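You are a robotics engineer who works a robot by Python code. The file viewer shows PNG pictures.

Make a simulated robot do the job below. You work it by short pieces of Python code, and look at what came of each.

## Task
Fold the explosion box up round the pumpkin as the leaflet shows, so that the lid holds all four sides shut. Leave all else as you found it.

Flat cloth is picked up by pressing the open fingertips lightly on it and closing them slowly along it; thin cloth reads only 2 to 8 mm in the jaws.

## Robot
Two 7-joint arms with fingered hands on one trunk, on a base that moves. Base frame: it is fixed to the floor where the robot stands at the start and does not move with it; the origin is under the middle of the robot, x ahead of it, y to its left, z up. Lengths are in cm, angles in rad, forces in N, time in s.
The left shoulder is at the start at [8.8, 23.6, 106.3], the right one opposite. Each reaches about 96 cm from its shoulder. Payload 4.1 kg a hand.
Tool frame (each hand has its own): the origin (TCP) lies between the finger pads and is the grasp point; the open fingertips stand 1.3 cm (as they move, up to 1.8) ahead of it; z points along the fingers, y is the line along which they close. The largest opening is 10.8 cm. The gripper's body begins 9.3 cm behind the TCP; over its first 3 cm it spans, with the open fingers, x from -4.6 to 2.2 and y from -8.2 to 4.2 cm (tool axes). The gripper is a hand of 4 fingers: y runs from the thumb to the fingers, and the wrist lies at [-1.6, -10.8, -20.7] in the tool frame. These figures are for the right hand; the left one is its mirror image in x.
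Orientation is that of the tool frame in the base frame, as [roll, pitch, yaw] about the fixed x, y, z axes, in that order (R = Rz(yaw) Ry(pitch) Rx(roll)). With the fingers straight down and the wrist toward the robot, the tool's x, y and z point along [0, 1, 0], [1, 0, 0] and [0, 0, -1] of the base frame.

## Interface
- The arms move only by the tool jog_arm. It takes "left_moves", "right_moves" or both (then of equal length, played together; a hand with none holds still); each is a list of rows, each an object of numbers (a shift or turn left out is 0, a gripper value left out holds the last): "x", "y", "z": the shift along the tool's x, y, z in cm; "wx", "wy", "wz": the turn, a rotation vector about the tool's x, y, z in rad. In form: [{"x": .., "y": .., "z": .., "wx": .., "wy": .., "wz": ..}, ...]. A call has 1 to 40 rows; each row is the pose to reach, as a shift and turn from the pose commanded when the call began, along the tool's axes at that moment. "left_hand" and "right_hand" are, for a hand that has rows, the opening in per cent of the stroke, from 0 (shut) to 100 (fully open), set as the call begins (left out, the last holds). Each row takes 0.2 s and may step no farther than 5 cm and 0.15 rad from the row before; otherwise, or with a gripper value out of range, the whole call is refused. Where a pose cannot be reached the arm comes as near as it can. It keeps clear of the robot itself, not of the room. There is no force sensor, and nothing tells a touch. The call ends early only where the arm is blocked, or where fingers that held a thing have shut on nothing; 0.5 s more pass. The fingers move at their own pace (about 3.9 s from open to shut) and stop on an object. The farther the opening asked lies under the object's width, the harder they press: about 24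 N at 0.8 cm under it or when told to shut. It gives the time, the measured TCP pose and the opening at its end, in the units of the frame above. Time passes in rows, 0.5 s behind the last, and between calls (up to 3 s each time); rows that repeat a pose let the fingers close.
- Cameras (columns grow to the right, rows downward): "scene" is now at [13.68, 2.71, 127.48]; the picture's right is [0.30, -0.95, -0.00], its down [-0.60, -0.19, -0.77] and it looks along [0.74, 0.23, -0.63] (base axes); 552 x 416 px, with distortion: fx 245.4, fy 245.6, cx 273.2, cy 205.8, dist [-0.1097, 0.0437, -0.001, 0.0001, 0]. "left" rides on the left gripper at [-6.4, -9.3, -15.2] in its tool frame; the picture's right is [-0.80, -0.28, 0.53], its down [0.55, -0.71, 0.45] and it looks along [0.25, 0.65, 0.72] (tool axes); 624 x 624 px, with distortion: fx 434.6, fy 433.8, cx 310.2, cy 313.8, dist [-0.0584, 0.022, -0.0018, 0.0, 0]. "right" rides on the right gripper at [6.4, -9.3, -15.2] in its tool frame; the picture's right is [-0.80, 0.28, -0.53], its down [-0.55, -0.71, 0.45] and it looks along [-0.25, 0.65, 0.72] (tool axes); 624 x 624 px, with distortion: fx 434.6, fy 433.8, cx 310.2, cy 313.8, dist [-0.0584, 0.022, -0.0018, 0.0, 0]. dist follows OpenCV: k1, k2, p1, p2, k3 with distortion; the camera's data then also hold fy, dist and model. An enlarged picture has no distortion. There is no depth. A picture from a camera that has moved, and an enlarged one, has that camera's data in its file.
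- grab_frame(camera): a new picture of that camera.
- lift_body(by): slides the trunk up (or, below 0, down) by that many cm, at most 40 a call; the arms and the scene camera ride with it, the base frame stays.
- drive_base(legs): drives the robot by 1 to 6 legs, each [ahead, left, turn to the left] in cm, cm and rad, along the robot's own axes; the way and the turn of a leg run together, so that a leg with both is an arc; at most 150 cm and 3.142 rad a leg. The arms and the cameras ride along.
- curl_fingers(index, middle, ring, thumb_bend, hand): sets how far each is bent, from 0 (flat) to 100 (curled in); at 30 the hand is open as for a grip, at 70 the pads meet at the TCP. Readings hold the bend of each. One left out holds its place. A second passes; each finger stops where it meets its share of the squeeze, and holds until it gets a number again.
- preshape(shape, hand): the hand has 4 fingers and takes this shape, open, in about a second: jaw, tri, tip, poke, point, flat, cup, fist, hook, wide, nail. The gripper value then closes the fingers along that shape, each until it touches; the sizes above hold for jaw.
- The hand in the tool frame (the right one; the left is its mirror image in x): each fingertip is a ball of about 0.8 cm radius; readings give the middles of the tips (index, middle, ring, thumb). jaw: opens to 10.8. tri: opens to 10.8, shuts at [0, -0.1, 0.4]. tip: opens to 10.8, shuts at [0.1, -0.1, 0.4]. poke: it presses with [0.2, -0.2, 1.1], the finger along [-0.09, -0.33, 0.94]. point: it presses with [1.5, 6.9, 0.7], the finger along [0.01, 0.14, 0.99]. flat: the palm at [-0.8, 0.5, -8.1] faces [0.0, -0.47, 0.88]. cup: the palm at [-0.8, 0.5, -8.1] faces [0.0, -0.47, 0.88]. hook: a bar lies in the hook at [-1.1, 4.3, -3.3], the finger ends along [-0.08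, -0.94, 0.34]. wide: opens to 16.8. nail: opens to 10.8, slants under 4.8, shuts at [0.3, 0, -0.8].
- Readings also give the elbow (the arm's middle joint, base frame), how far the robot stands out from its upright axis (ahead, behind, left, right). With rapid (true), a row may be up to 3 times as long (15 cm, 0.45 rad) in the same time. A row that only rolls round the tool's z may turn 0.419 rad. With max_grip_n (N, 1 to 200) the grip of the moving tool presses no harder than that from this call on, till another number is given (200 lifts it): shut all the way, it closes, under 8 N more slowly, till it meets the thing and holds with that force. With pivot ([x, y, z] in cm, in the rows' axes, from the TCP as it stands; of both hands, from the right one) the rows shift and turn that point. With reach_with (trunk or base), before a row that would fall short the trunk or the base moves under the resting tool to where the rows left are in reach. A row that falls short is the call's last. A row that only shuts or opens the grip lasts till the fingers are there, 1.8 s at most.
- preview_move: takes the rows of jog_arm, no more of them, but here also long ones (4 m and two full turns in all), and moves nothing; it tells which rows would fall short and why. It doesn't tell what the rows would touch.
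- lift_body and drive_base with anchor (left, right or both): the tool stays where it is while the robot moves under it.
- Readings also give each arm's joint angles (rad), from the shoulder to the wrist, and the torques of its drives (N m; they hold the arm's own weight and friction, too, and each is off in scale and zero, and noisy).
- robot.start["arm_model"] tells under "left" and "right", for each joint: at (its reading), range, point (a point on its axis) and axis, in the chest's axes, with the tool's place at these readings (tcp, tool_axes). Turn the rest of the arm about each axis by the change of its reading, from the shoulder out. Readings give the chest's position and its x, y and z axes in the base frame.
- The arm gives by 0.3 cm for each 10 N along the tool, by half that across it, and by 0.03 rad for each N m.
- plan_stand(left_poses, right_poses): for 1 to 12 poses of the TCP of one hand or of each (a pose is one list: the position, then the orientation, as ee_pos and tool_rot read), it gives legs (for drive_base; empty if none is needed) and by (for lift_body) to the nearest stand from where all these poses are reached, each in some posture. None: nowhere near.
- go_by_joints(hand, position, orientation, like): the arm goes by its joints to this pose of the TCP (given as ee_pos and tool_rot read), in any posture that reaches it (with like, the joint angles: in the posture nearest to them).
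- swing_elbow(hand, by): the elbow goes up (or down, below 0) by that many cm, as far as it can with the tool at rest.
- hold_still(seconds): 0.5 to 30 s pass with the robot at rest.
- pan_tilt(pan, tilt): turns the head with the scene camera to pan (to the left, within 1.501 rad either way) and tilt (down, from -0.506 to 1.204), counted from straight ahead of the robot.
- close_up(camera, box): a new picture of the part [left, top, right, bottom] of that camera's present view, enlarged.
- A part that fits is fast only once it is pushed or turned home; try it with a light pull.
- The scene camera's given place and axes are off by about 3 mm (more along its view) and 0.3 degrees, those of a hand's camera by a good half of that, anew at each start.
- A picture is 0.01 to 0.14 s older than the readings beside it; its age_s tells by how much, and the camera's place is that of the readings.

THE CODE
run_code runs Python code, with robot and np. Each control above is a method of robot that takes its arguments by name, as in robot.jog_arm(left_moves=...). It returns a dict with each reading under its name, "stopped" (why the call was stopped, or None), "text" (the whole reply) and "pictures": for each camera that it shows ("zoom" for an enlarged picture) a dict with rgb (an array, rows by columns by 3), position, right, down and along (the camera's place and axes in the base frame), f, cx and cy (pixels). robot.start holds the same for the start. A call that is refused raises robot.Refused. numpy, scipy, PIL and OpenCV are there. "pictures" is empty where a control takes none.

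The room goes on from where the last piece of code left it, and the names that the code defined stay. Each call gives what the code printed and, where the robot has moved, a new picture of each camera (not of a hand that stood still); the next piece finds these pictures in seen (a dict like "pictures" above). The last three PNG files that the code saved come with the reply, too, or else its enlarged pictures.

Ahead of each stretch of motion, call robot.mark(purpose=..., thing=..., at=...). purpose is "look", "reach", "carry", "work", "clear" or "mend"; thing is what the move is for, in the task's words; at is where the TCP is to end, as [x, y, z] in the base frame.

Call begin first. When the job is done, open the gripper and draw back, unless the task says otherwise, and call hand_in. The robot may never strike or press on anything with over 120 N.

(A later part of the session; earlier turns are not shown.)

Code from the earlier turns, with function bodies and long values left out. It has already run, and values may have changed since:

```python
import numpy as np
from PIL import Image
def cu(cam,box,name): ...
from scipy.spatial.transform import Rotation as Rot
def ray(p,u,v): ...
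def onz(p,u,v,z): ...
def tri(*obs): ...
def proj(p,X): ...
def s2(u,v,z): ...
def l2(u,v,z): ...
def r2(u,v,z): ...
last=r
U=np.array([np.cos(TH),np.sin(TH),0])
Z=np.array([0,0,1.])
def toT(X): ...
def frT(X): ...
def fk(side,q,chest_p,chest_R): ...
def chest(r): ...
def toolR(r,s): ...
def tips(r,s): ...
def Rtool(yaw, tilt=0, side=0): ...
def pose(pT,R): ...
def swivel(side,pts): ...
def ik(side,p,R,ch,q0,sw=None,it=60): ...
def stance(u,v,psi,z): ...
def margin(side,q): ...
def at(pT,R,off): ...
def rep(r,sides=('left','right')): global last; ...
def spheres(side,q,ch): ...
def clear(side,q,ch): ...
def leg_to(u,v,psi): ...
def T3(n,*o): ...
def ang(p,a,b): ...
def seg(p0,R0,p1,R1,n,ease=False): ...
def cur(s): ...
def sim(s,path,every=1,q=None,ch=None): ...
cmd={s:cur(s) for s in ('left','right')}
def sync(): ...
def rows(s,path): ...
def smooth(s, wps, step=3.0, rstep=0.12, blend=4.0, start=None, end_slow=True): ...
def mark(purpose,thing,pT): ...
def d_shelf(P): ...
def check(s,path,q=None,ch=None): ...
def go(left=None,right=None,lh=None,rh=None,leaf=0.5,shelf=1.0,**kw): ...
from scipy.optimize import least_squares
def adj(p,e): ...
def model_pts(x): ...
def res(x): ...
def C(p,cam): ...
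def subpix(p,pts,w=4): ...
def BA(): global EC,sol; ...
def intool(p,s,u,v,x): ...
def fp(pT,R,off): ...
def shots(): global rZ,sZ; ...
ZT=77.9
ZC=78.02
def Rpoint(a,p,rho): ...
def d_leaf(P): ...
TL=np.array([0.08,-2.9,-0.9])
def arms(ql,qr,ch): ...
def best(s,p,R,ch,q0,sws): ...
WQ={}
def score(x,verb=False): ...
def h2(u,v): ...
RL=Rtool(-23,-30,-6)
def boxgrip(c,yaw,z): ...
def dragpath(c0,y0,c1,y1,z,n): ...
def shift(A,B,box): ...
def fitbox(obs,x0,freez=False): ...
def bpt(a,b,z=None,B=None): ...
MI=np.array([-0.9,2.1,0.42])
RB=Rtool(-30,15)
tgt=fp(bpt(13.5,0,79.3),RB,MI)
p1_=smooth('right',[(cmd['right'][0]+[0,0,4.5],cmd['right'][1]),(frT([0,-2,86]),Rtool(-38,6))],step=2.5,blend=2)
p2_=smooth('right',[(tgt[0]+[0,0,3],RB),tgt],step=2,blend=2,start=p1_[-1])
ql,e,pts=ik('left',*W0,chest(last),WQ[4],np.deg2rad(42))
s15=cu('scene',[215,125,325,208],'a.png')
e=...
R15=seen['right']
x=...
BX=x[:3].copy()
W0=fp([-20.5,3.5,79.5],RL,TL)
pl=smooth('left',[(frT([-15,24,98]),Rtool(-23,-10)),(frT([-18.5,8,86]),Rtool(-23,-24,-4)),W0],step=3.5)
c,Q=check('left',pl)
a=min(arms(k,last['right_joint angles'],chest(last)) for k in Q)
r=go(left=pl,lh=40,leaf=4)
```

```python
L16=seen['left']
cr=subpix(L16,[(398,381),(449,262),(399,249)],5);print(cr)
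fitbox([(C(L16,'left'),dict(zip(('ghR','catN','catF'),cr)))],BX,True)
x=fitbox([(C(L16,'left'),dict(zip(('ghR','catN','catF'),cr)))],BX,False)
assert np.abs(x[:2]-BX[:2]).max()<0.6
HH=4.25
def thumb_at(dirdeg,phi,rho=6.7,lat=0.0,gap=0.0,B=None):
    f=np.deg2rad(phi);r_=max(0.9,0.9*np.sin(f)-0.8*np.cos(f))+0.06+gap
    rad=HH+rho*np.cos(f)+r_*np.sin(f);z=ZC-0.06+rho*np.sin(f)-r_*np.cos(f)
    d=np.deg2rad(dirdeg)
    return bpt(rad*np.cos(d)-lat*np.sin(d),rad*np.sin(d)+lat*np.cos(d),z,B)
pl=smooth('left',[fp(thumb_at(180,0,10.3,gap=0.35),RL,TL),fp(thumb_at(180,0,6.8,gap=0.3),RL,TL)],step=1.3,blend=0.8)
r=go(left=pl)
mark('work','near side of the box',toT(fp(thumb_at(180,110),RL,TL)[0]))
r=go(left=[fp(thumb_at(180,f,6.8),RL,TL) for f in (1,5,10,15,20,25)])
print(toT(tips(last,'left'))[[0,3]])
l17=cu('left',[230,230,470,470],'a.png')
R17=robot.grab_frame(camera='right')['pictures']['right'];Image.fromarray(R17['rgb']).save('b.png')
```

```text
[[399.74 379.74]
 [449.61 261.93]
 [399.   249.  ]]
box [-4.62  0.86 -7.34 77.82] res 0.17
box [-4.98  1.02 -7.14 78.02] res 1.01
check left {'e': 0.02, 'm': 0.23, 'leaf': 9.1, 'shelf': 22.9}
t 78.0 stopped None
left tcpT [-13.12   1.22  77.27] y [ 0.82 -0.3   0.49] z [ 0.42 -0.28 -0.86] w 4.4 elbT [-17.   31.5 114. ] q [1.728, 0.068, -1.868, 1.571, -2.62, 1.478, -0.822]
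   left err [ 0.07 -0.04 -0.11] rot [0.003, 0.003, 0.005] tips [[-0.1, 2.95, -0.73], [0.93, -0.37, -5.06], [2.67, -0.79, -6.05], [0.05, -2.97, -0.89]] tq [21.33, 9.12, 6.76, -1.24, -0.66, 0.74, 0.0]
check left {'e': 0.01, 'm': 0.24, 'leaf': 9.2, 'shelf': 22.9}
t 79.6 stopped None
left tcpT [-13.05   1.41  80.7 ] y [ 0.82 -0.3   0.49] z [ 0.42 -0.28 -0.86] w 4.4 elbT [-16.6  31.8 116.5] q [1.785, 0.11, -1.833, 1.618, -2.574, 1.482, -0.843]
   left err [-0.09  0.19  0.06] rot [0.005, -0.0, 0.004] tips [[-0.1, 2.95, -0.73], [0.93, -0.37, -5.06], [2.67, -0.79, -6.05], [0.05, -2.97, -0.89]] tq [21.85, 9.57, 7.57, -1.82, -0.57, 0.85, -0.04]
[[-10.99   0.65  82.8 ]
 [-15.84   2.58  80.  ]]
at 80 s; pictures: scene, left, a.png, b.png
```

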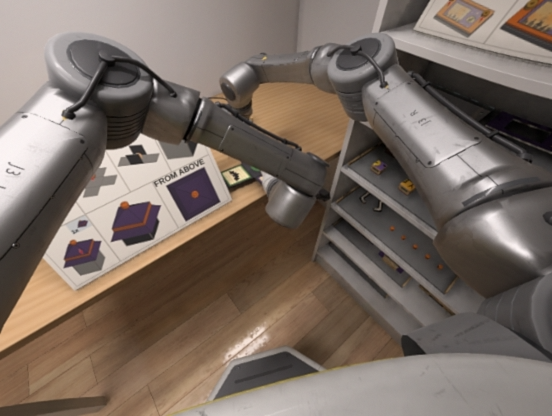

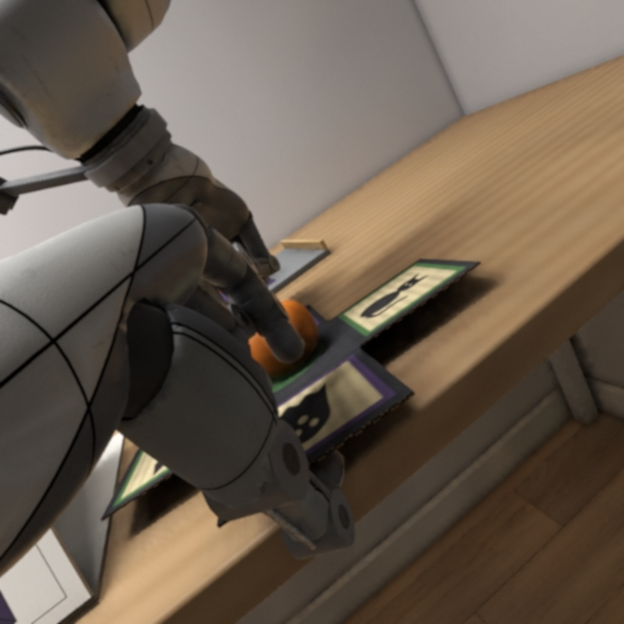

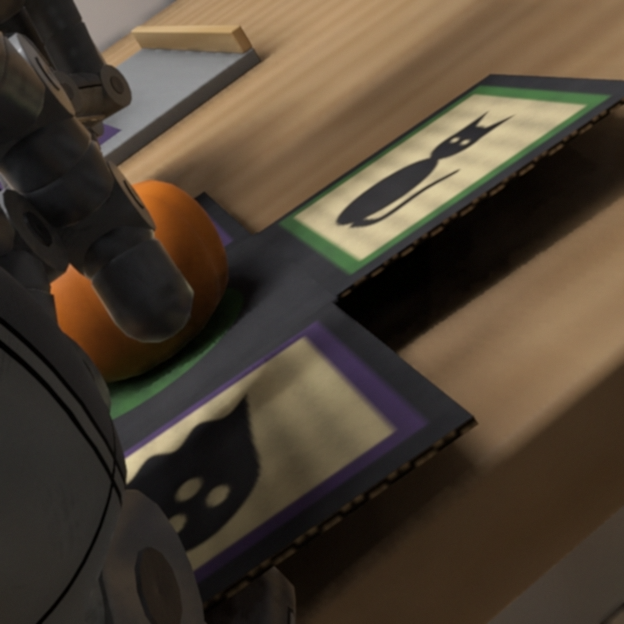

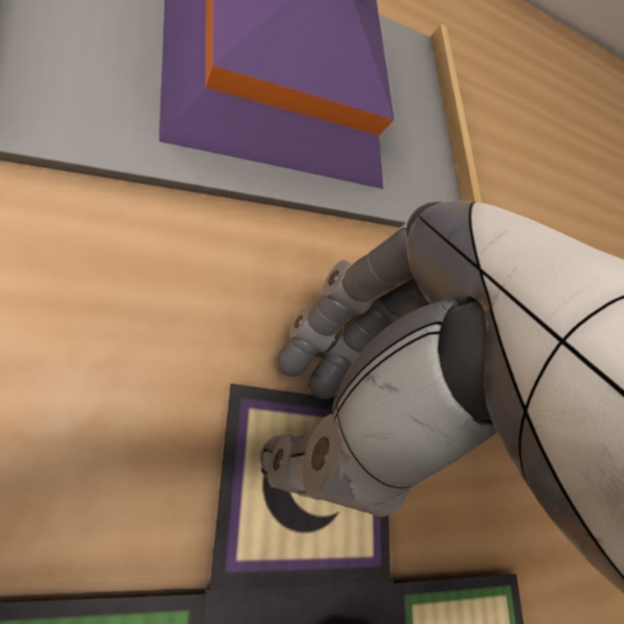

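```python
L17=seen['left']
FL={'mo':0,'bat':90,'gh':180,'cat':270};LF=8.05;HW=4.12
def boxmodel(x):
    # x: u,v,z,yaw,pitch,roll, four flap angles (mo,bat,gh,cat); corners: name+'A' (clockwise side) / 'B' (anticlockwise side), lower case at the hinge
    R=Rot.from_euler('xyz',np.deg2rad([x[5],x[4],x[3]])).as_matrix();o={}
    for i,(n,d) in enumerate(FL.items()):
        d=np.deg2rad(d);e=np.array([np.cos(d),np.sin(d),0]);t=np.array([-np.sin(d),np.cos(d),0]);f=np.deg2rad(x[6+i])
        for s,k in ((-1,'A'),(1,'B')):
            h=e*HH+t*s*HW;o[n+k.lower()]=h;o[n+k]=h+LF*(e*np.cos(f)+Z*np.sin(f))
    return {k:R@v+x[:3] for k,v in o.items()}
def fitfold(obs,x0,sig):
    x0=np.array(x0,float)
    def f(x):
        M=boxmodel(x)
        return np.concatenate([(proj(p,frT([M[n] for n in d]))-np.array(list(d.values()))).ravel()/p['f']*400 for p,d in obs]+[(x-x0)/sig])
    s=least_squares(f,x0);print('fold',s.x,'res',np.abs(s.fun[:-10]).max().round(2));return s.x
x=fitfold([(C(L17,'left'),{'ghB':(413,393),'ghA':(219,526),'catA':(481,263),'catB':(419,259),'batB':(102,519),'cata':(360,346)}),(C(R17,'right'),{'moB':(230,383),'catB':(516,574),'moa':(391,578)})],[-4.9,1.05,79.3,-7,6,0,0,0,0,0],np.array([1,1,1,3,5,1,9,9,9,9]))
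print({k:v for k,v in boxmodel(x).items() if k in('moB','ghA','ghB','catA')})
PK=np.array([0.27,0.06,0.35]);ch=chest(last)
for yaw,tilt in ((-15,30),(-20,40),(-30,40),(-30,50),(-45,45)):
    for sw in (25,40):
        q,e,pts=ik('right',*fp([-9.6,1.8,79],Rtool(yaw,tilt),PK),ch,last['right_joint angles'],np.deg2rad(sw))
        a=[arms(ik('left',*fp(tp,RL,TL),ch,last['left_joint angles'],np.deg2rad(40))[0],q,ch) for tp in ([-15.4,2.5,85],[-15.4,9,83],[-15.4,-2.5,85])]
        print(yaw,tilt,sw,round(e,1),round(margin('right',q),2),clear('right',q,ch),a,q)
```

```text
fold [-4.79  0.96 79.05 -7.42  5.72 -0.21 -2.83  0.45  3.27 -0.28] res 1.56
{'moB': array([ 7.82,  3.47, 77.42]), 'ghA': array([-16.34,   6.62,  80.72]), 'ghB': array([-17.4 ,  -1.55,  80.75]), 'catA': array([-10.45, -10.7 ,  79.47])}
-15 30 25 0.0 0.45 (7.5, 3.0) [1.0, 3.2, -0.7] [ 1.57  0.77 -1.8   1.26 -1.35  1.05 -2.55]
-15 30 40 0.0 0.37 (7.5, 5.7) [1.0, 3.2, -0.7] [ 1.74  0.71 -2.13  1.28 -1.07  0.86 -2.63]
-20 40 25 0.0 0.37 (6.4, 4.9) [3.6, 6.4, 1.8] [ 1.55  0.69 -1.83  1.07 -1.17  1.2  -2.63]
-20 40 40 0.0 0.28 (6.4, 7.2) [3.6, 6.4, 1.8] [ 1.7   0.64 -2.16  1.1  -0.88  1.04 -2.72]
-30 40 25 0.0 0.54 (7.0, 4.3) [3.5, 7.4, 1.3] [ 1.55  0.71 -1.83  1.1  -1.17  1.19 -2.46]
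-30 40 40 0.0 0.4 (7.0, 6.6) [3.5, 7.4, 1.3] [ 1.7   0.66 -2.16  1.12 -0.88  1.03 -2.55]
-30 50 25 0.0 0.37 (7.8, 6.6) [6.2, 10.1, 3.2] [ 1.52  0.62 -1.88  0.87 -0.99  1.35 -2.63]
-30 50 40 0.0 0.29 (7.8, 8.4) [6.2, 10.1, 3.8] [ 1.65  0.58 -2.21  0.91 -0.69  1.22 -2.72]
-45 45 25 0.0 0.71 (9.1, 3.9) [4.5, 9.5, 1.7] [ 1.53  0.72 -1.85  1.05 -1.07  1.22 -2.29]
-45 45 40 0.0 0.38 (9.1, 6.0) [4.5, 9.5, 1.7] [ 1.68  0.67 -2.18  1.09 -0.77  1.07 -2.39]
at 80 s; pictures: none, as the robot has not moved
```

```python
def tipcmd(s,off): return toT(cmd[s][0]+cmd[s][1]@off)
def line(p0,p1,R,off,n):
    o=[]
    for i in range(1,n+1):
        a=i/n;a=a*a*(3-2*a)*0.75+0.25*a;o.append(fp(np.array(p0)*(1-a)+np.array(p1)*a,R,off))
    return o
l0=tipcmd('left',TL);r0=tipcmd('right',MI);print(l0,r0)
pl=line(l0,[-22.0,0.0,78.7],RL,TL,12);pr=line(r0,[1.9,-0.2,78.95],RB,MI,12)
mark('carry','box',toT(pl[-1][0]))
r=go(left=pl,right=pr,shelf=2.5)
print(toT(tips(last,'left'))[[0,3]],toT(tips(last,'right'))[[0,1]])
```

```text
[-15.69   2.39  79.96] [ 8.09 -0.62 78.93]
check left {'e': 0.01, 'm': 0.28, 'leaf': 10.2, 'shelf': 20.5}
check right {'e': 0.02, 'm': 0.55, 'leaf': 2.1, 'shelf': 8.2}
t 82.5 stopped None
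left tcpT [-19.29  -1.16  79.33] y [ 0.82 -0.29  0.49] z [ 0.42 -0.28 -0.86] w 4.4 elbT [-19.9  27.7 114.5] q [1.778, -0.035, -1.798, 1.557, -2.546, 1.571, -0.829]
right tcpT [ 0.57  1.3  79.89] y [ 0.84 -0.48 -0.26] z [-0.22  0.13 -0.97] w 2.51 elbT [-33.   -7.3 117.7] q [1.679, 0.618, -1.955, 1.101, -1.412, 0.852, -2.199]
   left err [-0.02  0.   -0.05] rot [0.004, 0.002, 0.003] tips [[-0.1, 2.95, -0.73], [0.93, -0.37, -5.06], [2.67, -0.79, -6.05], [0.05, -2.97, -0.89]] tq [19.56, 9.21, 6.99, -1.66, -0.67, 0.83, 0.0]
   right err [-0.12 -0.24 -0.01] rot [-0.002, 0.007, -0.004] tips [[1.02, 2.08, 0.62], [-1.01, 2.08, 0.53], [-2.63, -0.78, -6.03], [-0.11, -2.21, 0.24]] tq [30.57, 10.14, 5.2, -4.88, 0.67, 0.4, -0.11]
[[-17.23  -1.92  81.43]
 [-22.08   0.    78.63]] [[ 2.68  1.27 78.77]
 [ 1.69 -0.5  78.84]]
at 82 s; pictures: scene, right, left
```

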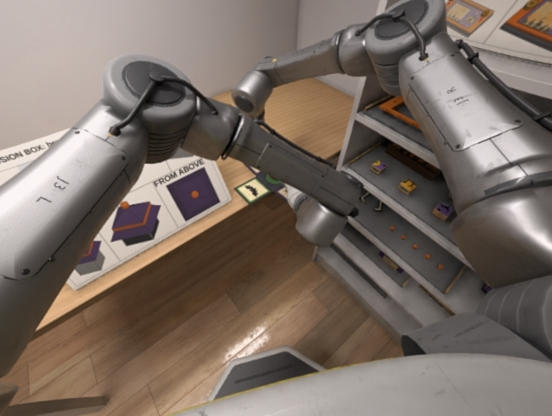

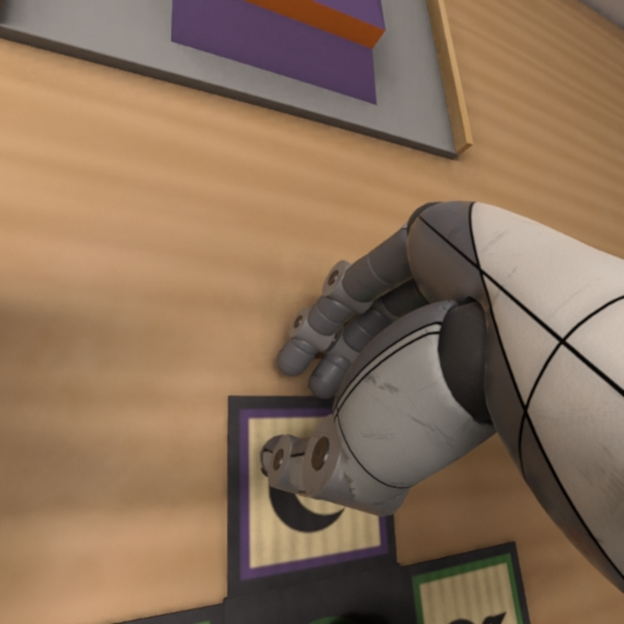

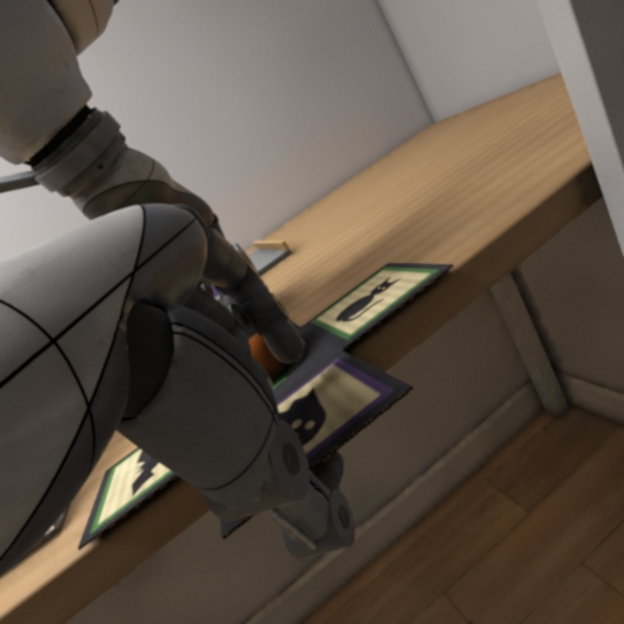

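```python
L18,R18=seen['left'],seen['right']
s18=cu('scene',[215,140,325,223],'a.png')
x=fitfold([(C(L18,'left'),{'ghB':(412,387),'ghA':(223,536),'catA':(452,265),'catB':(387,264),'batB':(79,546),'batA':(106,471),'cata':(344,350)}),(C(R18,'right'),{'moB':(228,395),'catB':(515,541),'moa':(397,564)})],[-11.2,0,78.5,0,3,0,3,0,3,0],np.array([1,1,.2,3,2,1,2,9,3,9]))
print({k:v for k,v in boxmodel(x).items() if k in('moB','ghA','ghB','catA','batB')})
print('edge',[toT(onz(C(L18,'left'),u,v,ZT)) for u,v in [(0,617),(60,568),(470,255),(590,163)]])
```

```text
fold [-11.06  -0.19  78.33  -0.75   3.22  -0.05   0.65  -0.39   4.38   0.05] res 3.49
{'moB': array([ 1.27,  3.77, 77.73]), 'batB': array([-15.02,  12.16,  78.5 ]), 'ghA': array([-23.23,   4.09,  79.63]), 'ghB': array([-23.34,  -4.15,  79.64]), 'catA': array([-15.34, -12.43,  78.58])}
edge [array([-14.61,  17.16,  77.9 ]), array([-14.29,  13.86,  77.9 ]), array([-14.27, -14.17,  77.9 ]), array([-14.45, -24.86,  77.9 ])]
at 82 s; pictures: a.png
```

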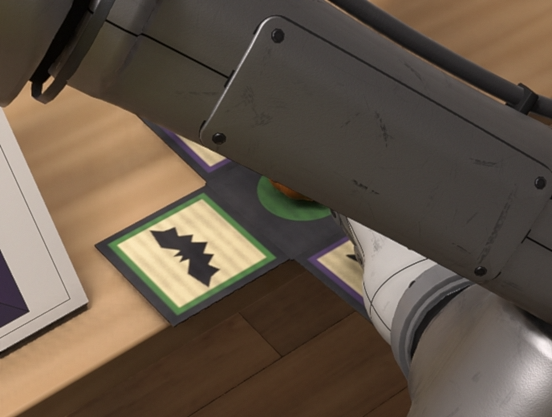

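```python
l0=tipcmd('left',TL);r0=tipcmd('right',MI)
pl=line(l0,[-23.05,-0.25,78.4],RL,TL,4)+line([-23.05,-0.25,78.4],[-23.15,-0.25,76.8],RL,TL,4);pr=line(r0,[0.85,-0.2,78.95],RB,MI,4)
r=go(left=pl,right=pr,shelf=2.5)
BX=np.array([-12.17,-0.33,-0.15])
RP=Rtool(-20,42)
mark('reach','base of the box',toT(fp(bpt(2.7,1.9,78.6),RP,PK)[0]))
r=go(right=smooth('right',[(cmd['right'][0]+[0,0,3.5]+0.5*U,Rtool(-26,25))],step=2),shelf=2.5)
r=robot.preshape(shape='poke',hand='right');rep(r,('right',));print(r['right_fingertips'],r['right_bend'])
PK=np.array(r['right_fingertips'][0])
pr=smooth('right',[fp(bpt(4.6,1.9,80.6),RP,PK)],step=2)
c,Q=check('right',pr);a=min(arms(last['left_joint angles'],k,chest(last)) for k in Q);print(a);assert a>2
r=go(right=pr,shelf=2.5);print(toT(tips(last,'right')))
s19=cu('scene',[215,120,325,203],'a.png');l19=cu('left',[200,200,480,480],'b.png')
```

```text
check left {'e': 0.0, 'm': 0.3, 'leaf': 15.4, 'shelf': 20.2}
check right {'e': 0.01, 'm': 0.6, 'leaf': 2.2, 'shelf': 7.9}
t 85.1 stopped None
left tcpT [-20.33  -1.36  77.37] y [ 0.82 -0.29  0.49] z [ 0.42 -0.28 -0.86] w 4.4 elbT [-18.8  29.9 108.2] q [1.595, -0.026, -1.684, 1.555, -2.73, 1.67, -0.969]
right tcpT [-0.36  1.57 79.85] y [ 0.84 -0.48 -0.26] z [-0.23  0.13 -0.96] w 2.65 elbT [-33.5  -7.5 118.8] q [1.693, 0.63, -1.976, 1.147, -1.419, 0.841, -2.166]
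   left err [ 0.1   0.05 -0.11] rot [0.004, 0.002, 0.003] tips [[-0.1, 2.95, -0.73], [0.93, -0.37, -5.06], [2.67, -0.79, -6.05], [0.05, -2.97, -0.89]] tq [20.38, 6.49, 8.09, -0.09, -0.63, 0.71, 0.0]
   right err [ 0.    0.03 -0.05] rot [0.004, 0.004, -0.004] tips [[1.03, 2.23, 0.38], [-0.93, 2.14, 0.35], [-2.63, -0.78, -6.03], [-0.11, -2.21, 0.24]] tq [34.46, 10.05, 6.18, -7.15, 0.63, -0.08, -0.09]
check right {'e': 0.0, 'm': 0.48, 'leaf': 2.6, 'shelf': 7.9}
t 86.3 stopped None
right tcpT [ 0.09  1.65 83.28] y [ 0.81 -0.4  -0.42] z [-0.38  0.19 -0.91] w 2.65 elbT [-32.6  -7.1 117.4] q [1.656, 0.602, -1.871, 0.949, -1.215, 1.054, -2.496]
   right err [-0.05  0.11 -0.12] rot [0.001, 0.008, 0.0] tips [[1.03, 2.23, 0.38], [-0.93, 2.14, 0.35], [-2.63, -0.78, -6.03], [-0.11, -2.21, 0.24]] tq [35.59, 10.63, 5.76, -5.72, 0.8, -0.25, 0.04]
t 87.9 stopped None
right tcpT [ 0.1   1.66 83.3 ] y [ 0.81 -0.4  -0.42] z [-0.38  0.19 -0.91] w 0.02 elbT [-32.6  -7.1 117.4] q [1.656, 0.602, -1.871, 0.951, -1.216, 1.054, -2.494]
[[0.26, 0.41, 0.44], [-0.88, -0.4, -4.79], [-2.81, -0.85, -5.22], [0.58, -0.12, -4.06]] [67.0, 91.0, 92.0, 100.0]
13.6
check right {'e': 0.01, 'm': 0.29, 'leaf': 4.0, 'shelf': 6.7}
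t 89.7 stopped None
right tcpT [-7.7   1.31 81.1 ] y [ 0.7  -0.25 -0.67] z [-0.63  0.23 -0.74] w 0.02 elbT [-33.7  -9.  114.9] q [1.576, 0.642, -1.841, 0.962, -1.107, 1.269, -2.697]
   right err [-0.04 -0.01 -0.1 ] rot [0.002, -0.001, -0.001] tips [[0.16, 0.09, 0.27], [-0.98, -0.41, -5.14], [-2.7, -0.78, -5.9], [0.57, -0.34, -4.55]] tq [34.43, 12.27, 6.02, -4.72, 0.98, 0.19, -0.12]
[[-7.75  1.5  80.84]
 [-5.08 -0.68 85.19]
 [-5.45 -2.38 86.  ]
 [-4.88  0.89 84.7 ]]
at 90 s; pictures: scene, right, left, a.png, b.png
```

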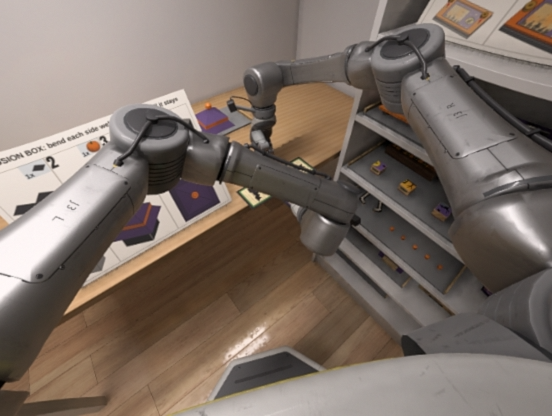

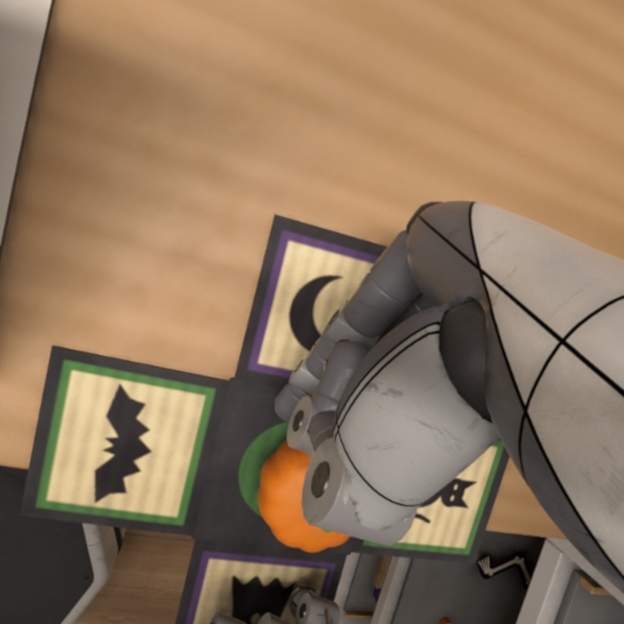

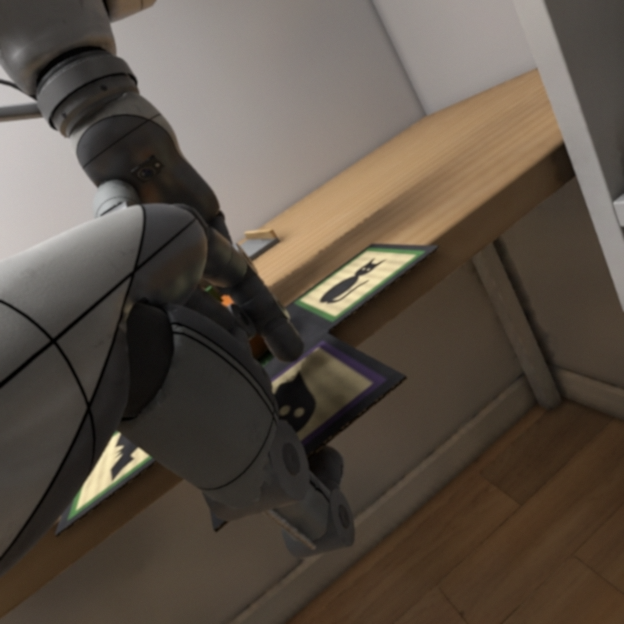

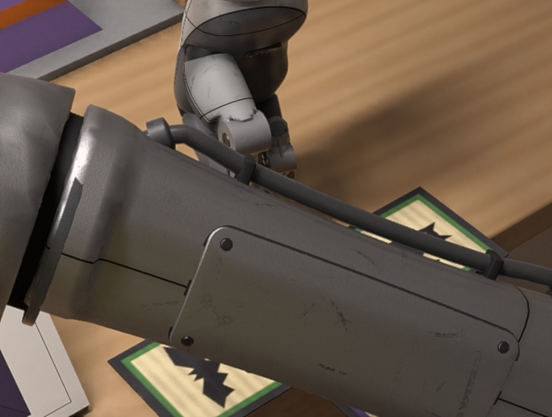

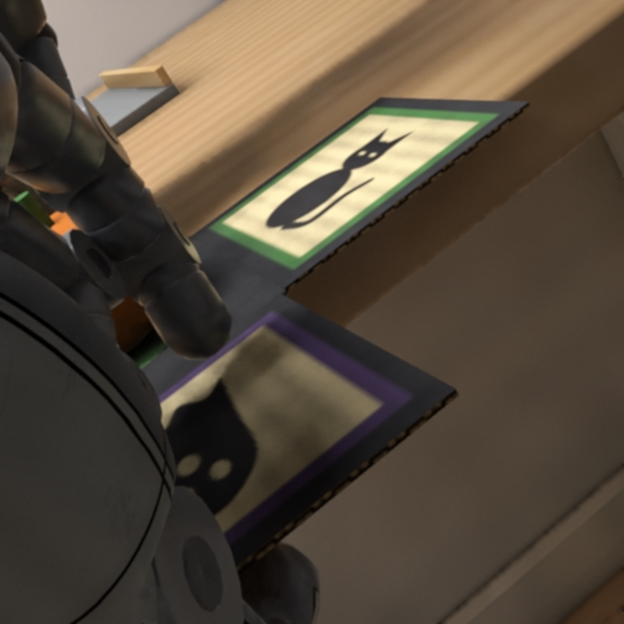

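```python
L19,R19=seen['left'],seen['right']
cr=subpix(R19,[(275,214),(52,346),(22,516)],6);print(cr)
xr=fitbox([(C(R19,'right'),dict(zip(('moL','batF','batN'),cr)))],BX,True)
xr=fitbox([(C(R19,'right'),dict(zip(('moL','batF','batN'),cr)))],BX,False)
xl=fitbox([(C(l19,'left'),{'catF':(382,97),'catN':(529,101),'ghR':(459,391)}),(C(L19,'left'),{'batN':(55,533)})],BX,True)
print('pumpkin',toT(onz(C(R19,'right'),314,496,79.9)));T3('p',(C(R19,'right'),314,496),(C(l19,'left'),22,196))
print('stem',toT(onz(C(l19,'left'),22,196,82.85)))
print('edge',[toT(onz(C(R19,'right'),u,v,ZT)) for u,v in [(0,466),(27,469),(487,532),(550,538)]])
t,R=cur('right')
for n,q,xx in (('MCP',(321,478),1.3),('IP',(299,421),1.5)):
    c=intool(R19,'right',*q,xx);print(n,c,toT(t+R@c)-toT(tips(last,'right'))[0])
r19=cu('right',[200,300,480,580],'a.png')
```

```text
[[274.44 213.86]
 [ 51.7  345.02]
 [ 19.56 515.55]]
box [-12.15  -0.21   0.72  78.19] res 0.77
box [-12.2   -0.17   0.7   78.02] res 2.16
box [-12.08  -0.38   0.4   77.96] res 0.65
pumpkin [-12.31  -0.92  79.9 ]
p [-11.07  -0.52  82.36] [0.49, 0.49]
stem [-13.2   -0.95  82.85]
edge [array([-14.34,  13.35,  77.9 ]), array([-14.27,  12.2 ,  77.9 ]), array([-14.19, -12.88,  77.9 ]), array([-14.1 , -17.59,  77.9 ])]
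MCP [ 1.3  -5.05 -6.05] [0.79 0.93 8.14]
IP [ 1.5  -2.9  -4.06] [1.1  1.03 5.22]
at 90 s; pictures: a.png
```

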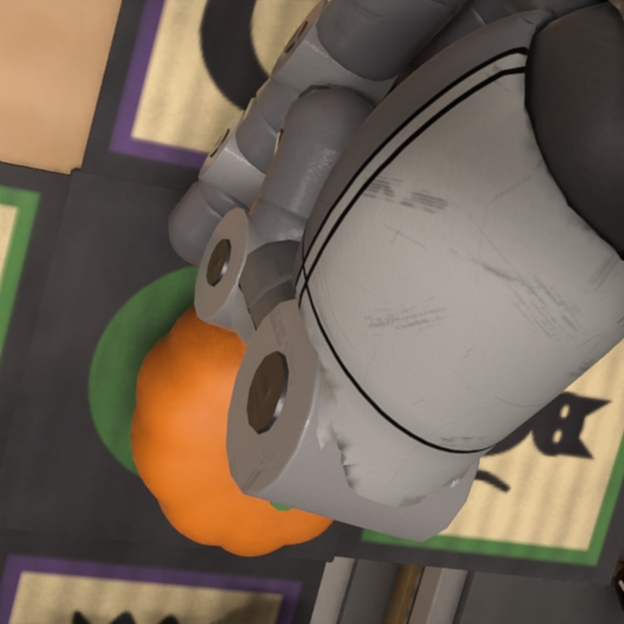

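```python
BX=np.array([-12.13,-0.28,0.6]);PK=np.array([0.18,0.09,0.3])
mark('work','base of the box',toT(fp(bpt(3.05,0.4,78.4),RP,PK)[0]))
pr=smooth('right',[fp(bpt(3.3,0.5,79.35),RP,PK)],step=0.9)+[fp(bpt(a,0.42,z),RP,PK) for a,z in ((3.15,79.05),(3.1,78.8),(3.1,78.6),(3.1,78.42))]
r=go(right=pr,shelf=2.5);print(toT(tips(last,'right'))[0],clear('right',last['right_joint angles'],chest(last)))
A=thumb_at(90,0,7.0,3.5,gap=0.3);print(A)
mark('reach','left side of the box',toT(fp(A,RL,TL)[0]))
pl=smooth('left',[fp([-26,1,76.9],RL,TL),fp([-25.5,7,77.3],RL,TL),fp([-19,10.9,76.85],RL,TL),fp(A+[-1.5,0,0],RL,TL)],step=2.2,blend=2)
c,Q=check('left',pl);a=min(arms(k,last['right_joint angles'],chest(last)) for k in Q);print(a);assert a>2
r=go(left=pl);print(toT(tips(last,'left'))[[0,3]])
```

```text
check right {'e': 0.0, 'm': 0.29, 'leaf': 6.4, 'shelf': 5.4}
t 91.8 stopped None
right tcpT [-8.86 -0.09 79.02] y [ 0.7  -0.25 -0.67] z [-0.63  0.23 -0.74] w 0.02 elbT [-34.5 -10.  113.8] q [1.541, 0.667, -1.845, 0.988, -1.129, 1.232, -2.704]
   right err [ 0.11 -0.05  0.32] rot [-0.0, 0.001, -0.0] tips [[0.24, -0.32, 0.18], [-0.95, -0.5, -5.11], [-2.7, -0.78, -5.9], [0.57, -0.34, -4.55]] tq [30.2, 9.12, 5.29, -3.71, 0.72, -0.09, -0.03]
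[-9.12  0.26 79.1 ] (7.6, 5.2)
[-15.75  10.93  76.7 ]
12.4
check left {'e': 0.02, 'm': 0.08, 'leaf': 5.8, 'shelf': 20.5}
t 94.4 stopped None
left tcpT [-14.51   9.89  77.38] y [ 0.82 -0.3   0.49] z [ 0.42 -0.28 -0.86] w 4.4 elbT [-14.4  34.  115.5] q [1.744, 0.169, -1.936, 1.873, -2.651, 1.621, -0.663]
   left err [0.01 0.12 0.  ] rot [0.004, -0.0, 0.006] tips [[-0.1, 2.95, -0.73], [0.93, -0.37, -5.06], [2.67, -0.79, -6.05], [0.05, -2.97, -0.89]] tq [21.32, 7.79, 6.63, -0.34, -0.4, 1.06, -0.02]
[[-12.45   9.13  79.48]
 [-17.29  11.06  76.67]]
at 94 s; pictures: scene, right, left
```

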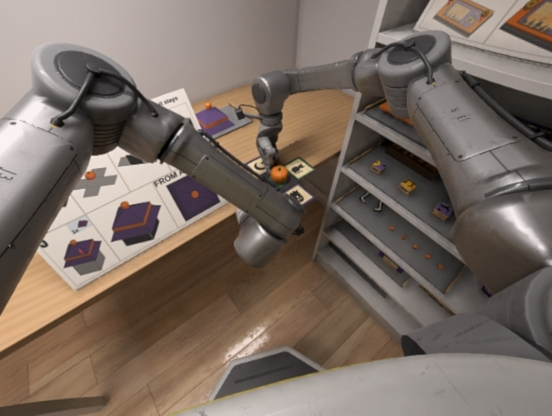

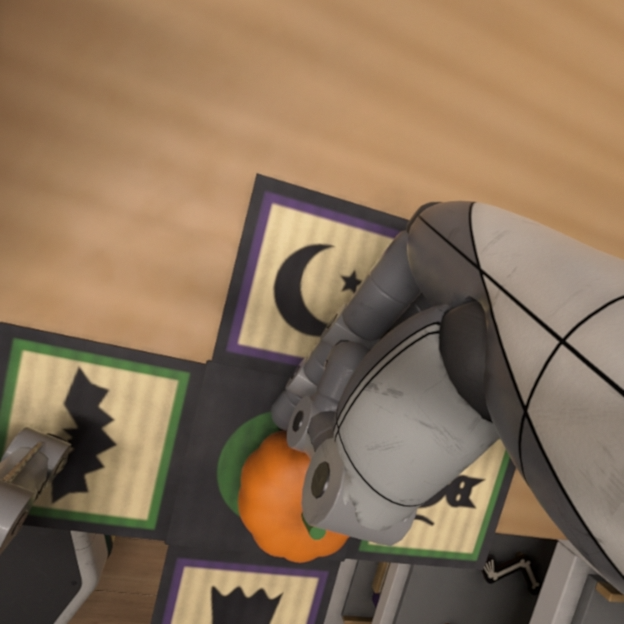

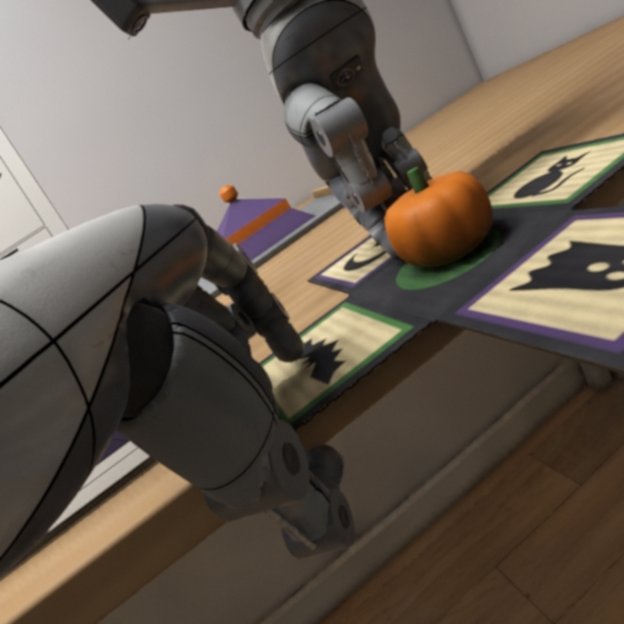

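```python
def thumb_at(dirdeg,phi,rho=6.7,lat=0.0,gap=0.0,B=None,rh=None):
    f=np.deg2rad(phi)
    r_=(max(0.9,0.9*np.sin(f)-0.8*np.cos(f)) if rh is None else np.hypot(rh*np.sin(f),0.9*np.cos(f)))+0.06+gap
    rad=HH+rho*np.cos(f)+r_*np.sin(f);z=ZC-0.06+rho*np.sin(f)-r_*np.cos(f)
    d=np.deg2rad(dirdeg)
    return bpt(rad*np.cos(d)-lat*np.sin(d),rad*np.sin(d)+lat*np.cos(d),z,B)
def latf(f): return float(np.interp(f,[14,28],[3.55,3.0]))
mark('work','left side of the box',toT(fp(thumb_at(90,108,7.0,3.0,rh=0.9),RL,TL)[0]))
pl=[fp(A+[-0.9,0,0],RL,TL),fp(A+[-0.3,0,0],RL,TL),fp(A+[-0.05,0,0.1],RL,TL)]+[fp(thumb_at(90,f,7.0,latf(f),rh=0.9),RL,TL) for f in (3,8,14,20,26,32,37,40)]
r=go(left=pl);print(toT(tips(last,'left'))[[0,3]],r['right_joint torques'],r['right_fingertips'][0])
R20=robot.grab_frame(camera='right')['pictures']['right'];Image.fromarray(R20['rgb']).save('b.png')
```

```text
check left {'e': 0.01, 'm': 0.2, 'leaf': 4.6, 'shelf': 30.4}
t 97.1 stopped None
left tcpT [-12.5    8.68  82.44] y [ 0.82 -0.3   0.49] z [ 0.42 -0.28 -0.86] w 4.4 elbT [-14.5  35.5 119.7] q [1.833, 0.243, -1.887, 1.88, -2.583, 1.553, -0.728]
   left err [ 0.02 -0.07  0.04] rot [0.004, -0.0, 0.006] tips [[-0.1, 2.95, -0.73], [0.93, -0.37, -5.06], [2.67, -0.79, -6.05], [0.04, -3.05, -0.97]] tq [22.08, 9.44, 6.81, -1.1, -0.6, 1.0, -0.02]
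[[-10.44   7.92  84.54]
 [-15.38   9.89  81.76]] [29.81, 9.19, 5.03, -5.1, 0.51, -0.28, -0.01] [0.2, -0.4, 0.17]
at 97 s; pictures: scene, left, b.png
```

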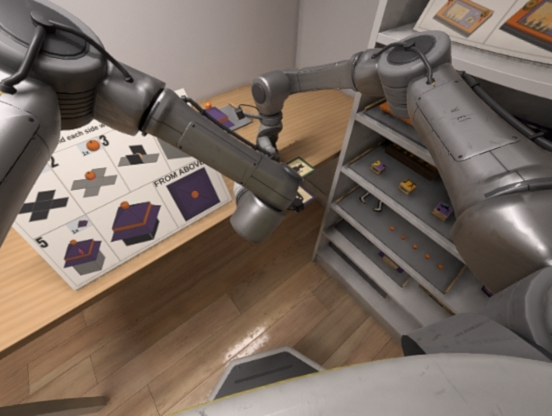

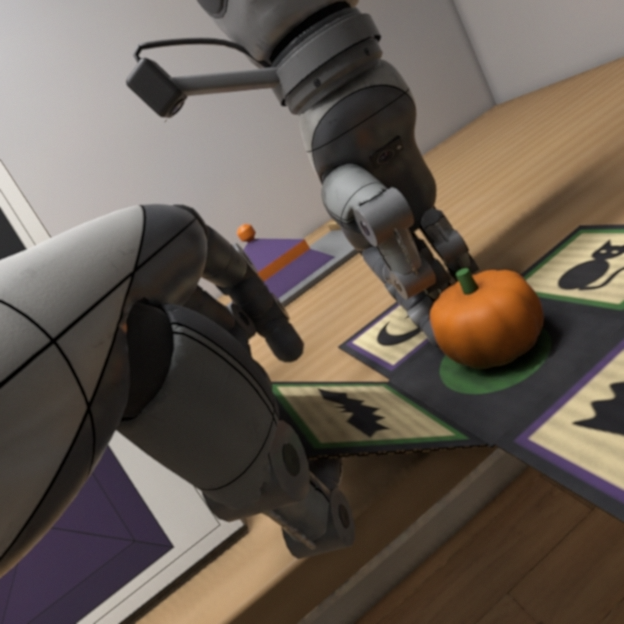

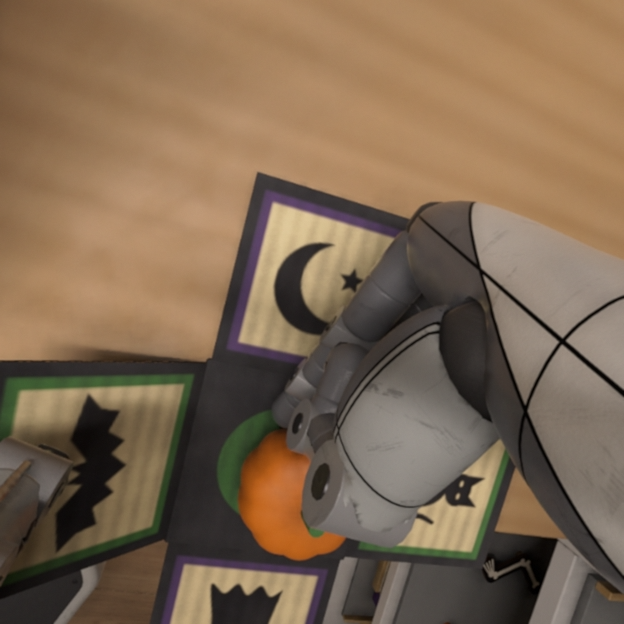

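```python
def RLy(y): return Rtool(y,-30,-6)
fs=(43,50,58,66,74,82,88,93,96,96,96)
pl=[fp(thumb_at(90,f,7.0,3.0,rh=0.9),RLy(np.interp(f,[40,85],[-23,-8])),TL) for f in fs]
c,Q=check('left',pl);a=min(arms(k,last['right_joint angles'],chest(last)) for k in Q);print(a);assert a>2
r=go(left=pl[:-2]);print(toT(tips(last,'left'))[[0,3]],r['right_joint torques'],r['right_fingertips'][0])
R21=robot.grab_frame(camera='right')['pictures']['right'];L21=robot.grab_frame(camera='left')['pictures']['left']
Image.fromarray(np.hstack([L21['rgb'],R21['rgb']])).save('a.png')
r=go(left=[fp(thumb_at(90,f,7.0,3.0,rh=0.9),RLy(-8),TL) for f in (92,82,70,60,55)])
R22=robot.grab_frame(camera='right')['pictures']['right'];Image.fromarray(R22['rgb']).save('b.png')
```

```text
5.8
check left {'e': 0.01, 'm': 0.29, 'leaf': 6.9, 'shelf': 20.9}
t 99.2 stopped None
left tcpT [-12.4    3.55  85.78] y [ 0.86 -0.07  0.5 ] z [ 0.49 -0.15 -0.86] w 4.39 elbT [-17.7  31.3 119.4] q [1.855, 0.105, -1.765, 1.571, -2.368, 1.672, -0.819]
   left err [-0.15 -0.19  0.08] rot [-0.006, 0.006, 0.001] tips [[-0.1, 2.95, -0.73], [0.93, -0.37, -5.06], [2.67, -0.79, -6.05], [0.14, -2.95, -0.95]] tq [21.57, 10.11, 7.57, -1.98, -0.6, 0.73, 0.02]
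[[-10.22   3.36  87.9 ]
 [-15.38   4.03  85.1 ]] [28.42, 8.58, 4.22, -4.45, 0.08, -0.43, 0.01] [0.3, -0.07, 0.35]
check left {'e': 0.02, 'm': 0.31, 'leaf': 8.2, 'shelf': 21.4}
t 100.8 stopped None
left tcpT [-12.4    8.29  83.83] y [ 0.86 -0.07  0.5 ] z [ 0.49 -0.16 -0.86] w 4.39 elbT [-15.8  33.2 118.7] q [1.82, 0.162, -1.808, 1.721, -2.405, 1.721, -0.723]
   left err [-0.11 -0.02  0.01] rot [-0.005, 0.002, 0.003] tips [[-0.1, 2.95, -0.73], [0.93, -0.37, -5.06], [2.67, -0.79, -6.05], [0.14, -2.95, -0.95]] tq [20.82, 8.75, 7.22, -1.74, -0.38, 0.87, -0.09]
at 101 s; pictures: scene, left, a.png, b.png
```

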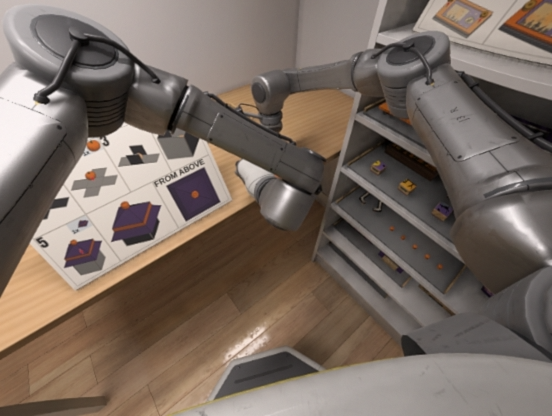

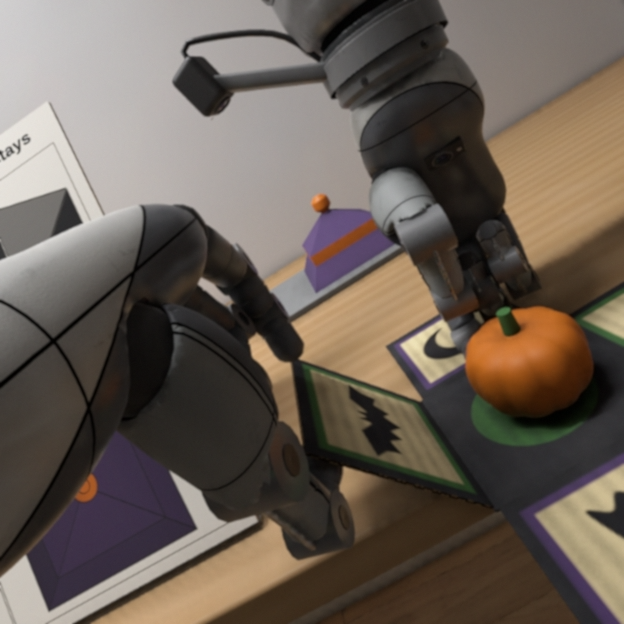

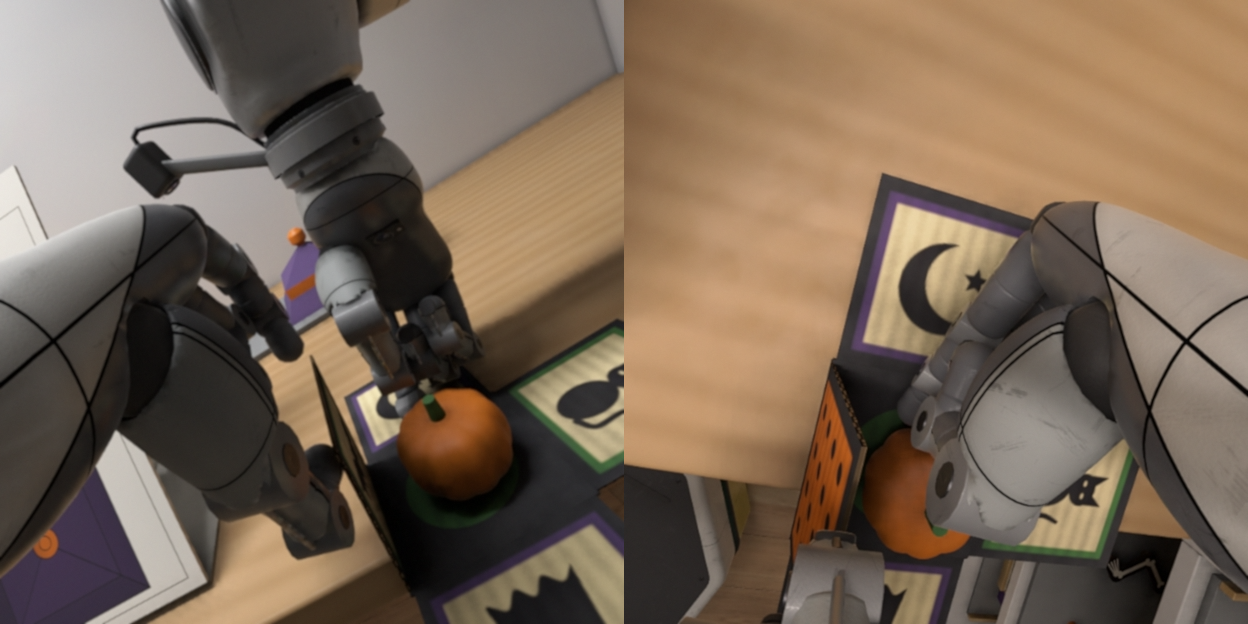

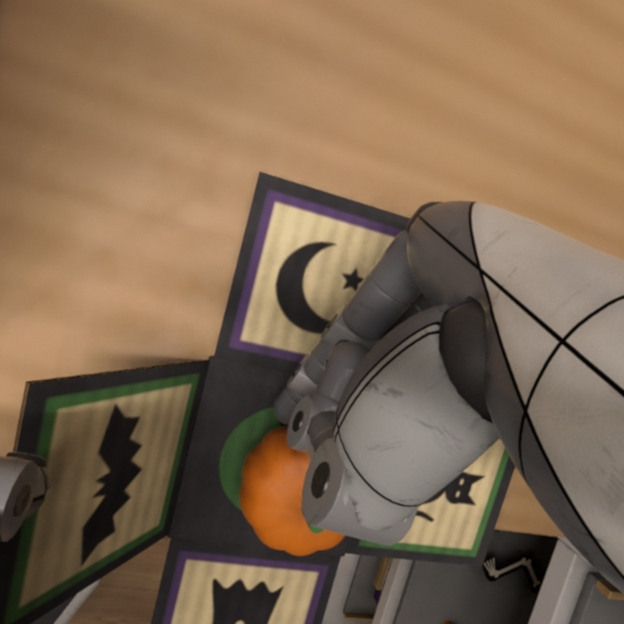

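```python
L22=seen['left']
SG=np.array([.5,.5,.15,3,1,1,3,30,3,3])
x21=fitfold([(C(L21,'left'),{'batA':(311,354),'batb':(412,596),'moB':(345,397),'catB':(617,319)}),(C(R21,'right'),{'moB':(258,173),'batA':(242,445),'bata':(209,359),'catA':(482,563)})],[-12.1,-.28,ZC,.6,0,0,0,96,0,0],SG)
x22=fitfold([(C(L22,'left'),{'batB':(300,448),'batb':(494,505),'moB':(386,346)}),(C(R22,'right'),{'moB':(260,172),'batA':(27,382),'bata':(209,359),'catA':(483,561)})],[-12.1,-.28,ZC,.6,0,0,0,58,0,0],SG)
l22=cu('left',[270,410,374,514],'a.png')
print(thumb_at(90,55,7,3,rh=.9),toT(tips(last,'left'))[3])
```

```text
fold [-12.23  -0.25  77.7    0.56  -0.65  -0.78  -0.49  98.29   0.    -0.78] res 3.38
fold [-12.13  -0.22  78.12   1.05   0.24   0.32  -1.21  53.95   0.    -0.68] res 2.76
[-15.22   8.74  83.14] [-15.39   8.79  83.15]
at 101 s; pictures: a.png
```

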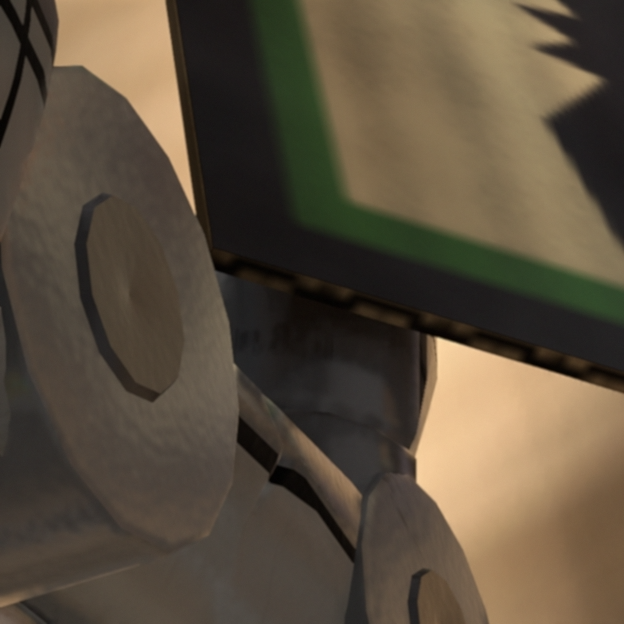

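```python
r=go(left=[fp(thumb_at(90,f,7.0,3.0,rh=0.9),RLy(-8),TL) for f in (50,42,34,29,27)])
R23=robot.grab_frame(camera='right')['pictures']['right'];Image.fromarray(R23['rgb']).save('b.png')
```

```text
check left {'e': 0.01, 'm': 0.29, 'leaf': 6.4, 'shelf': 25.9}
t 102.1 stopped None
left tcpT [-12.29  10.19  80.96] y [ 0.86 -0.07  0.5 ] z [ 0.49 -0.16 -0.86] w 4.39 elbT [-15.4  33.3 117. ] q [1.777, 0.157, -1.857, 1.747, -2.445, 1.731, -0.667]
   left err [ 0.02 -0.    0.  ] rot [-0.006, 0.004, 0.003] tips [[-0.1, 2.95, -0.73], [0.93, -0.37, -5.06], [2.67, -0.79, -6.05], [0.14, -2.95, -0.95]] tq [21.43, 8.2, 6.71, -1.13, -0.41, 0.96, -0.03]
at 102 s; pictures: scene, left, b.png
```

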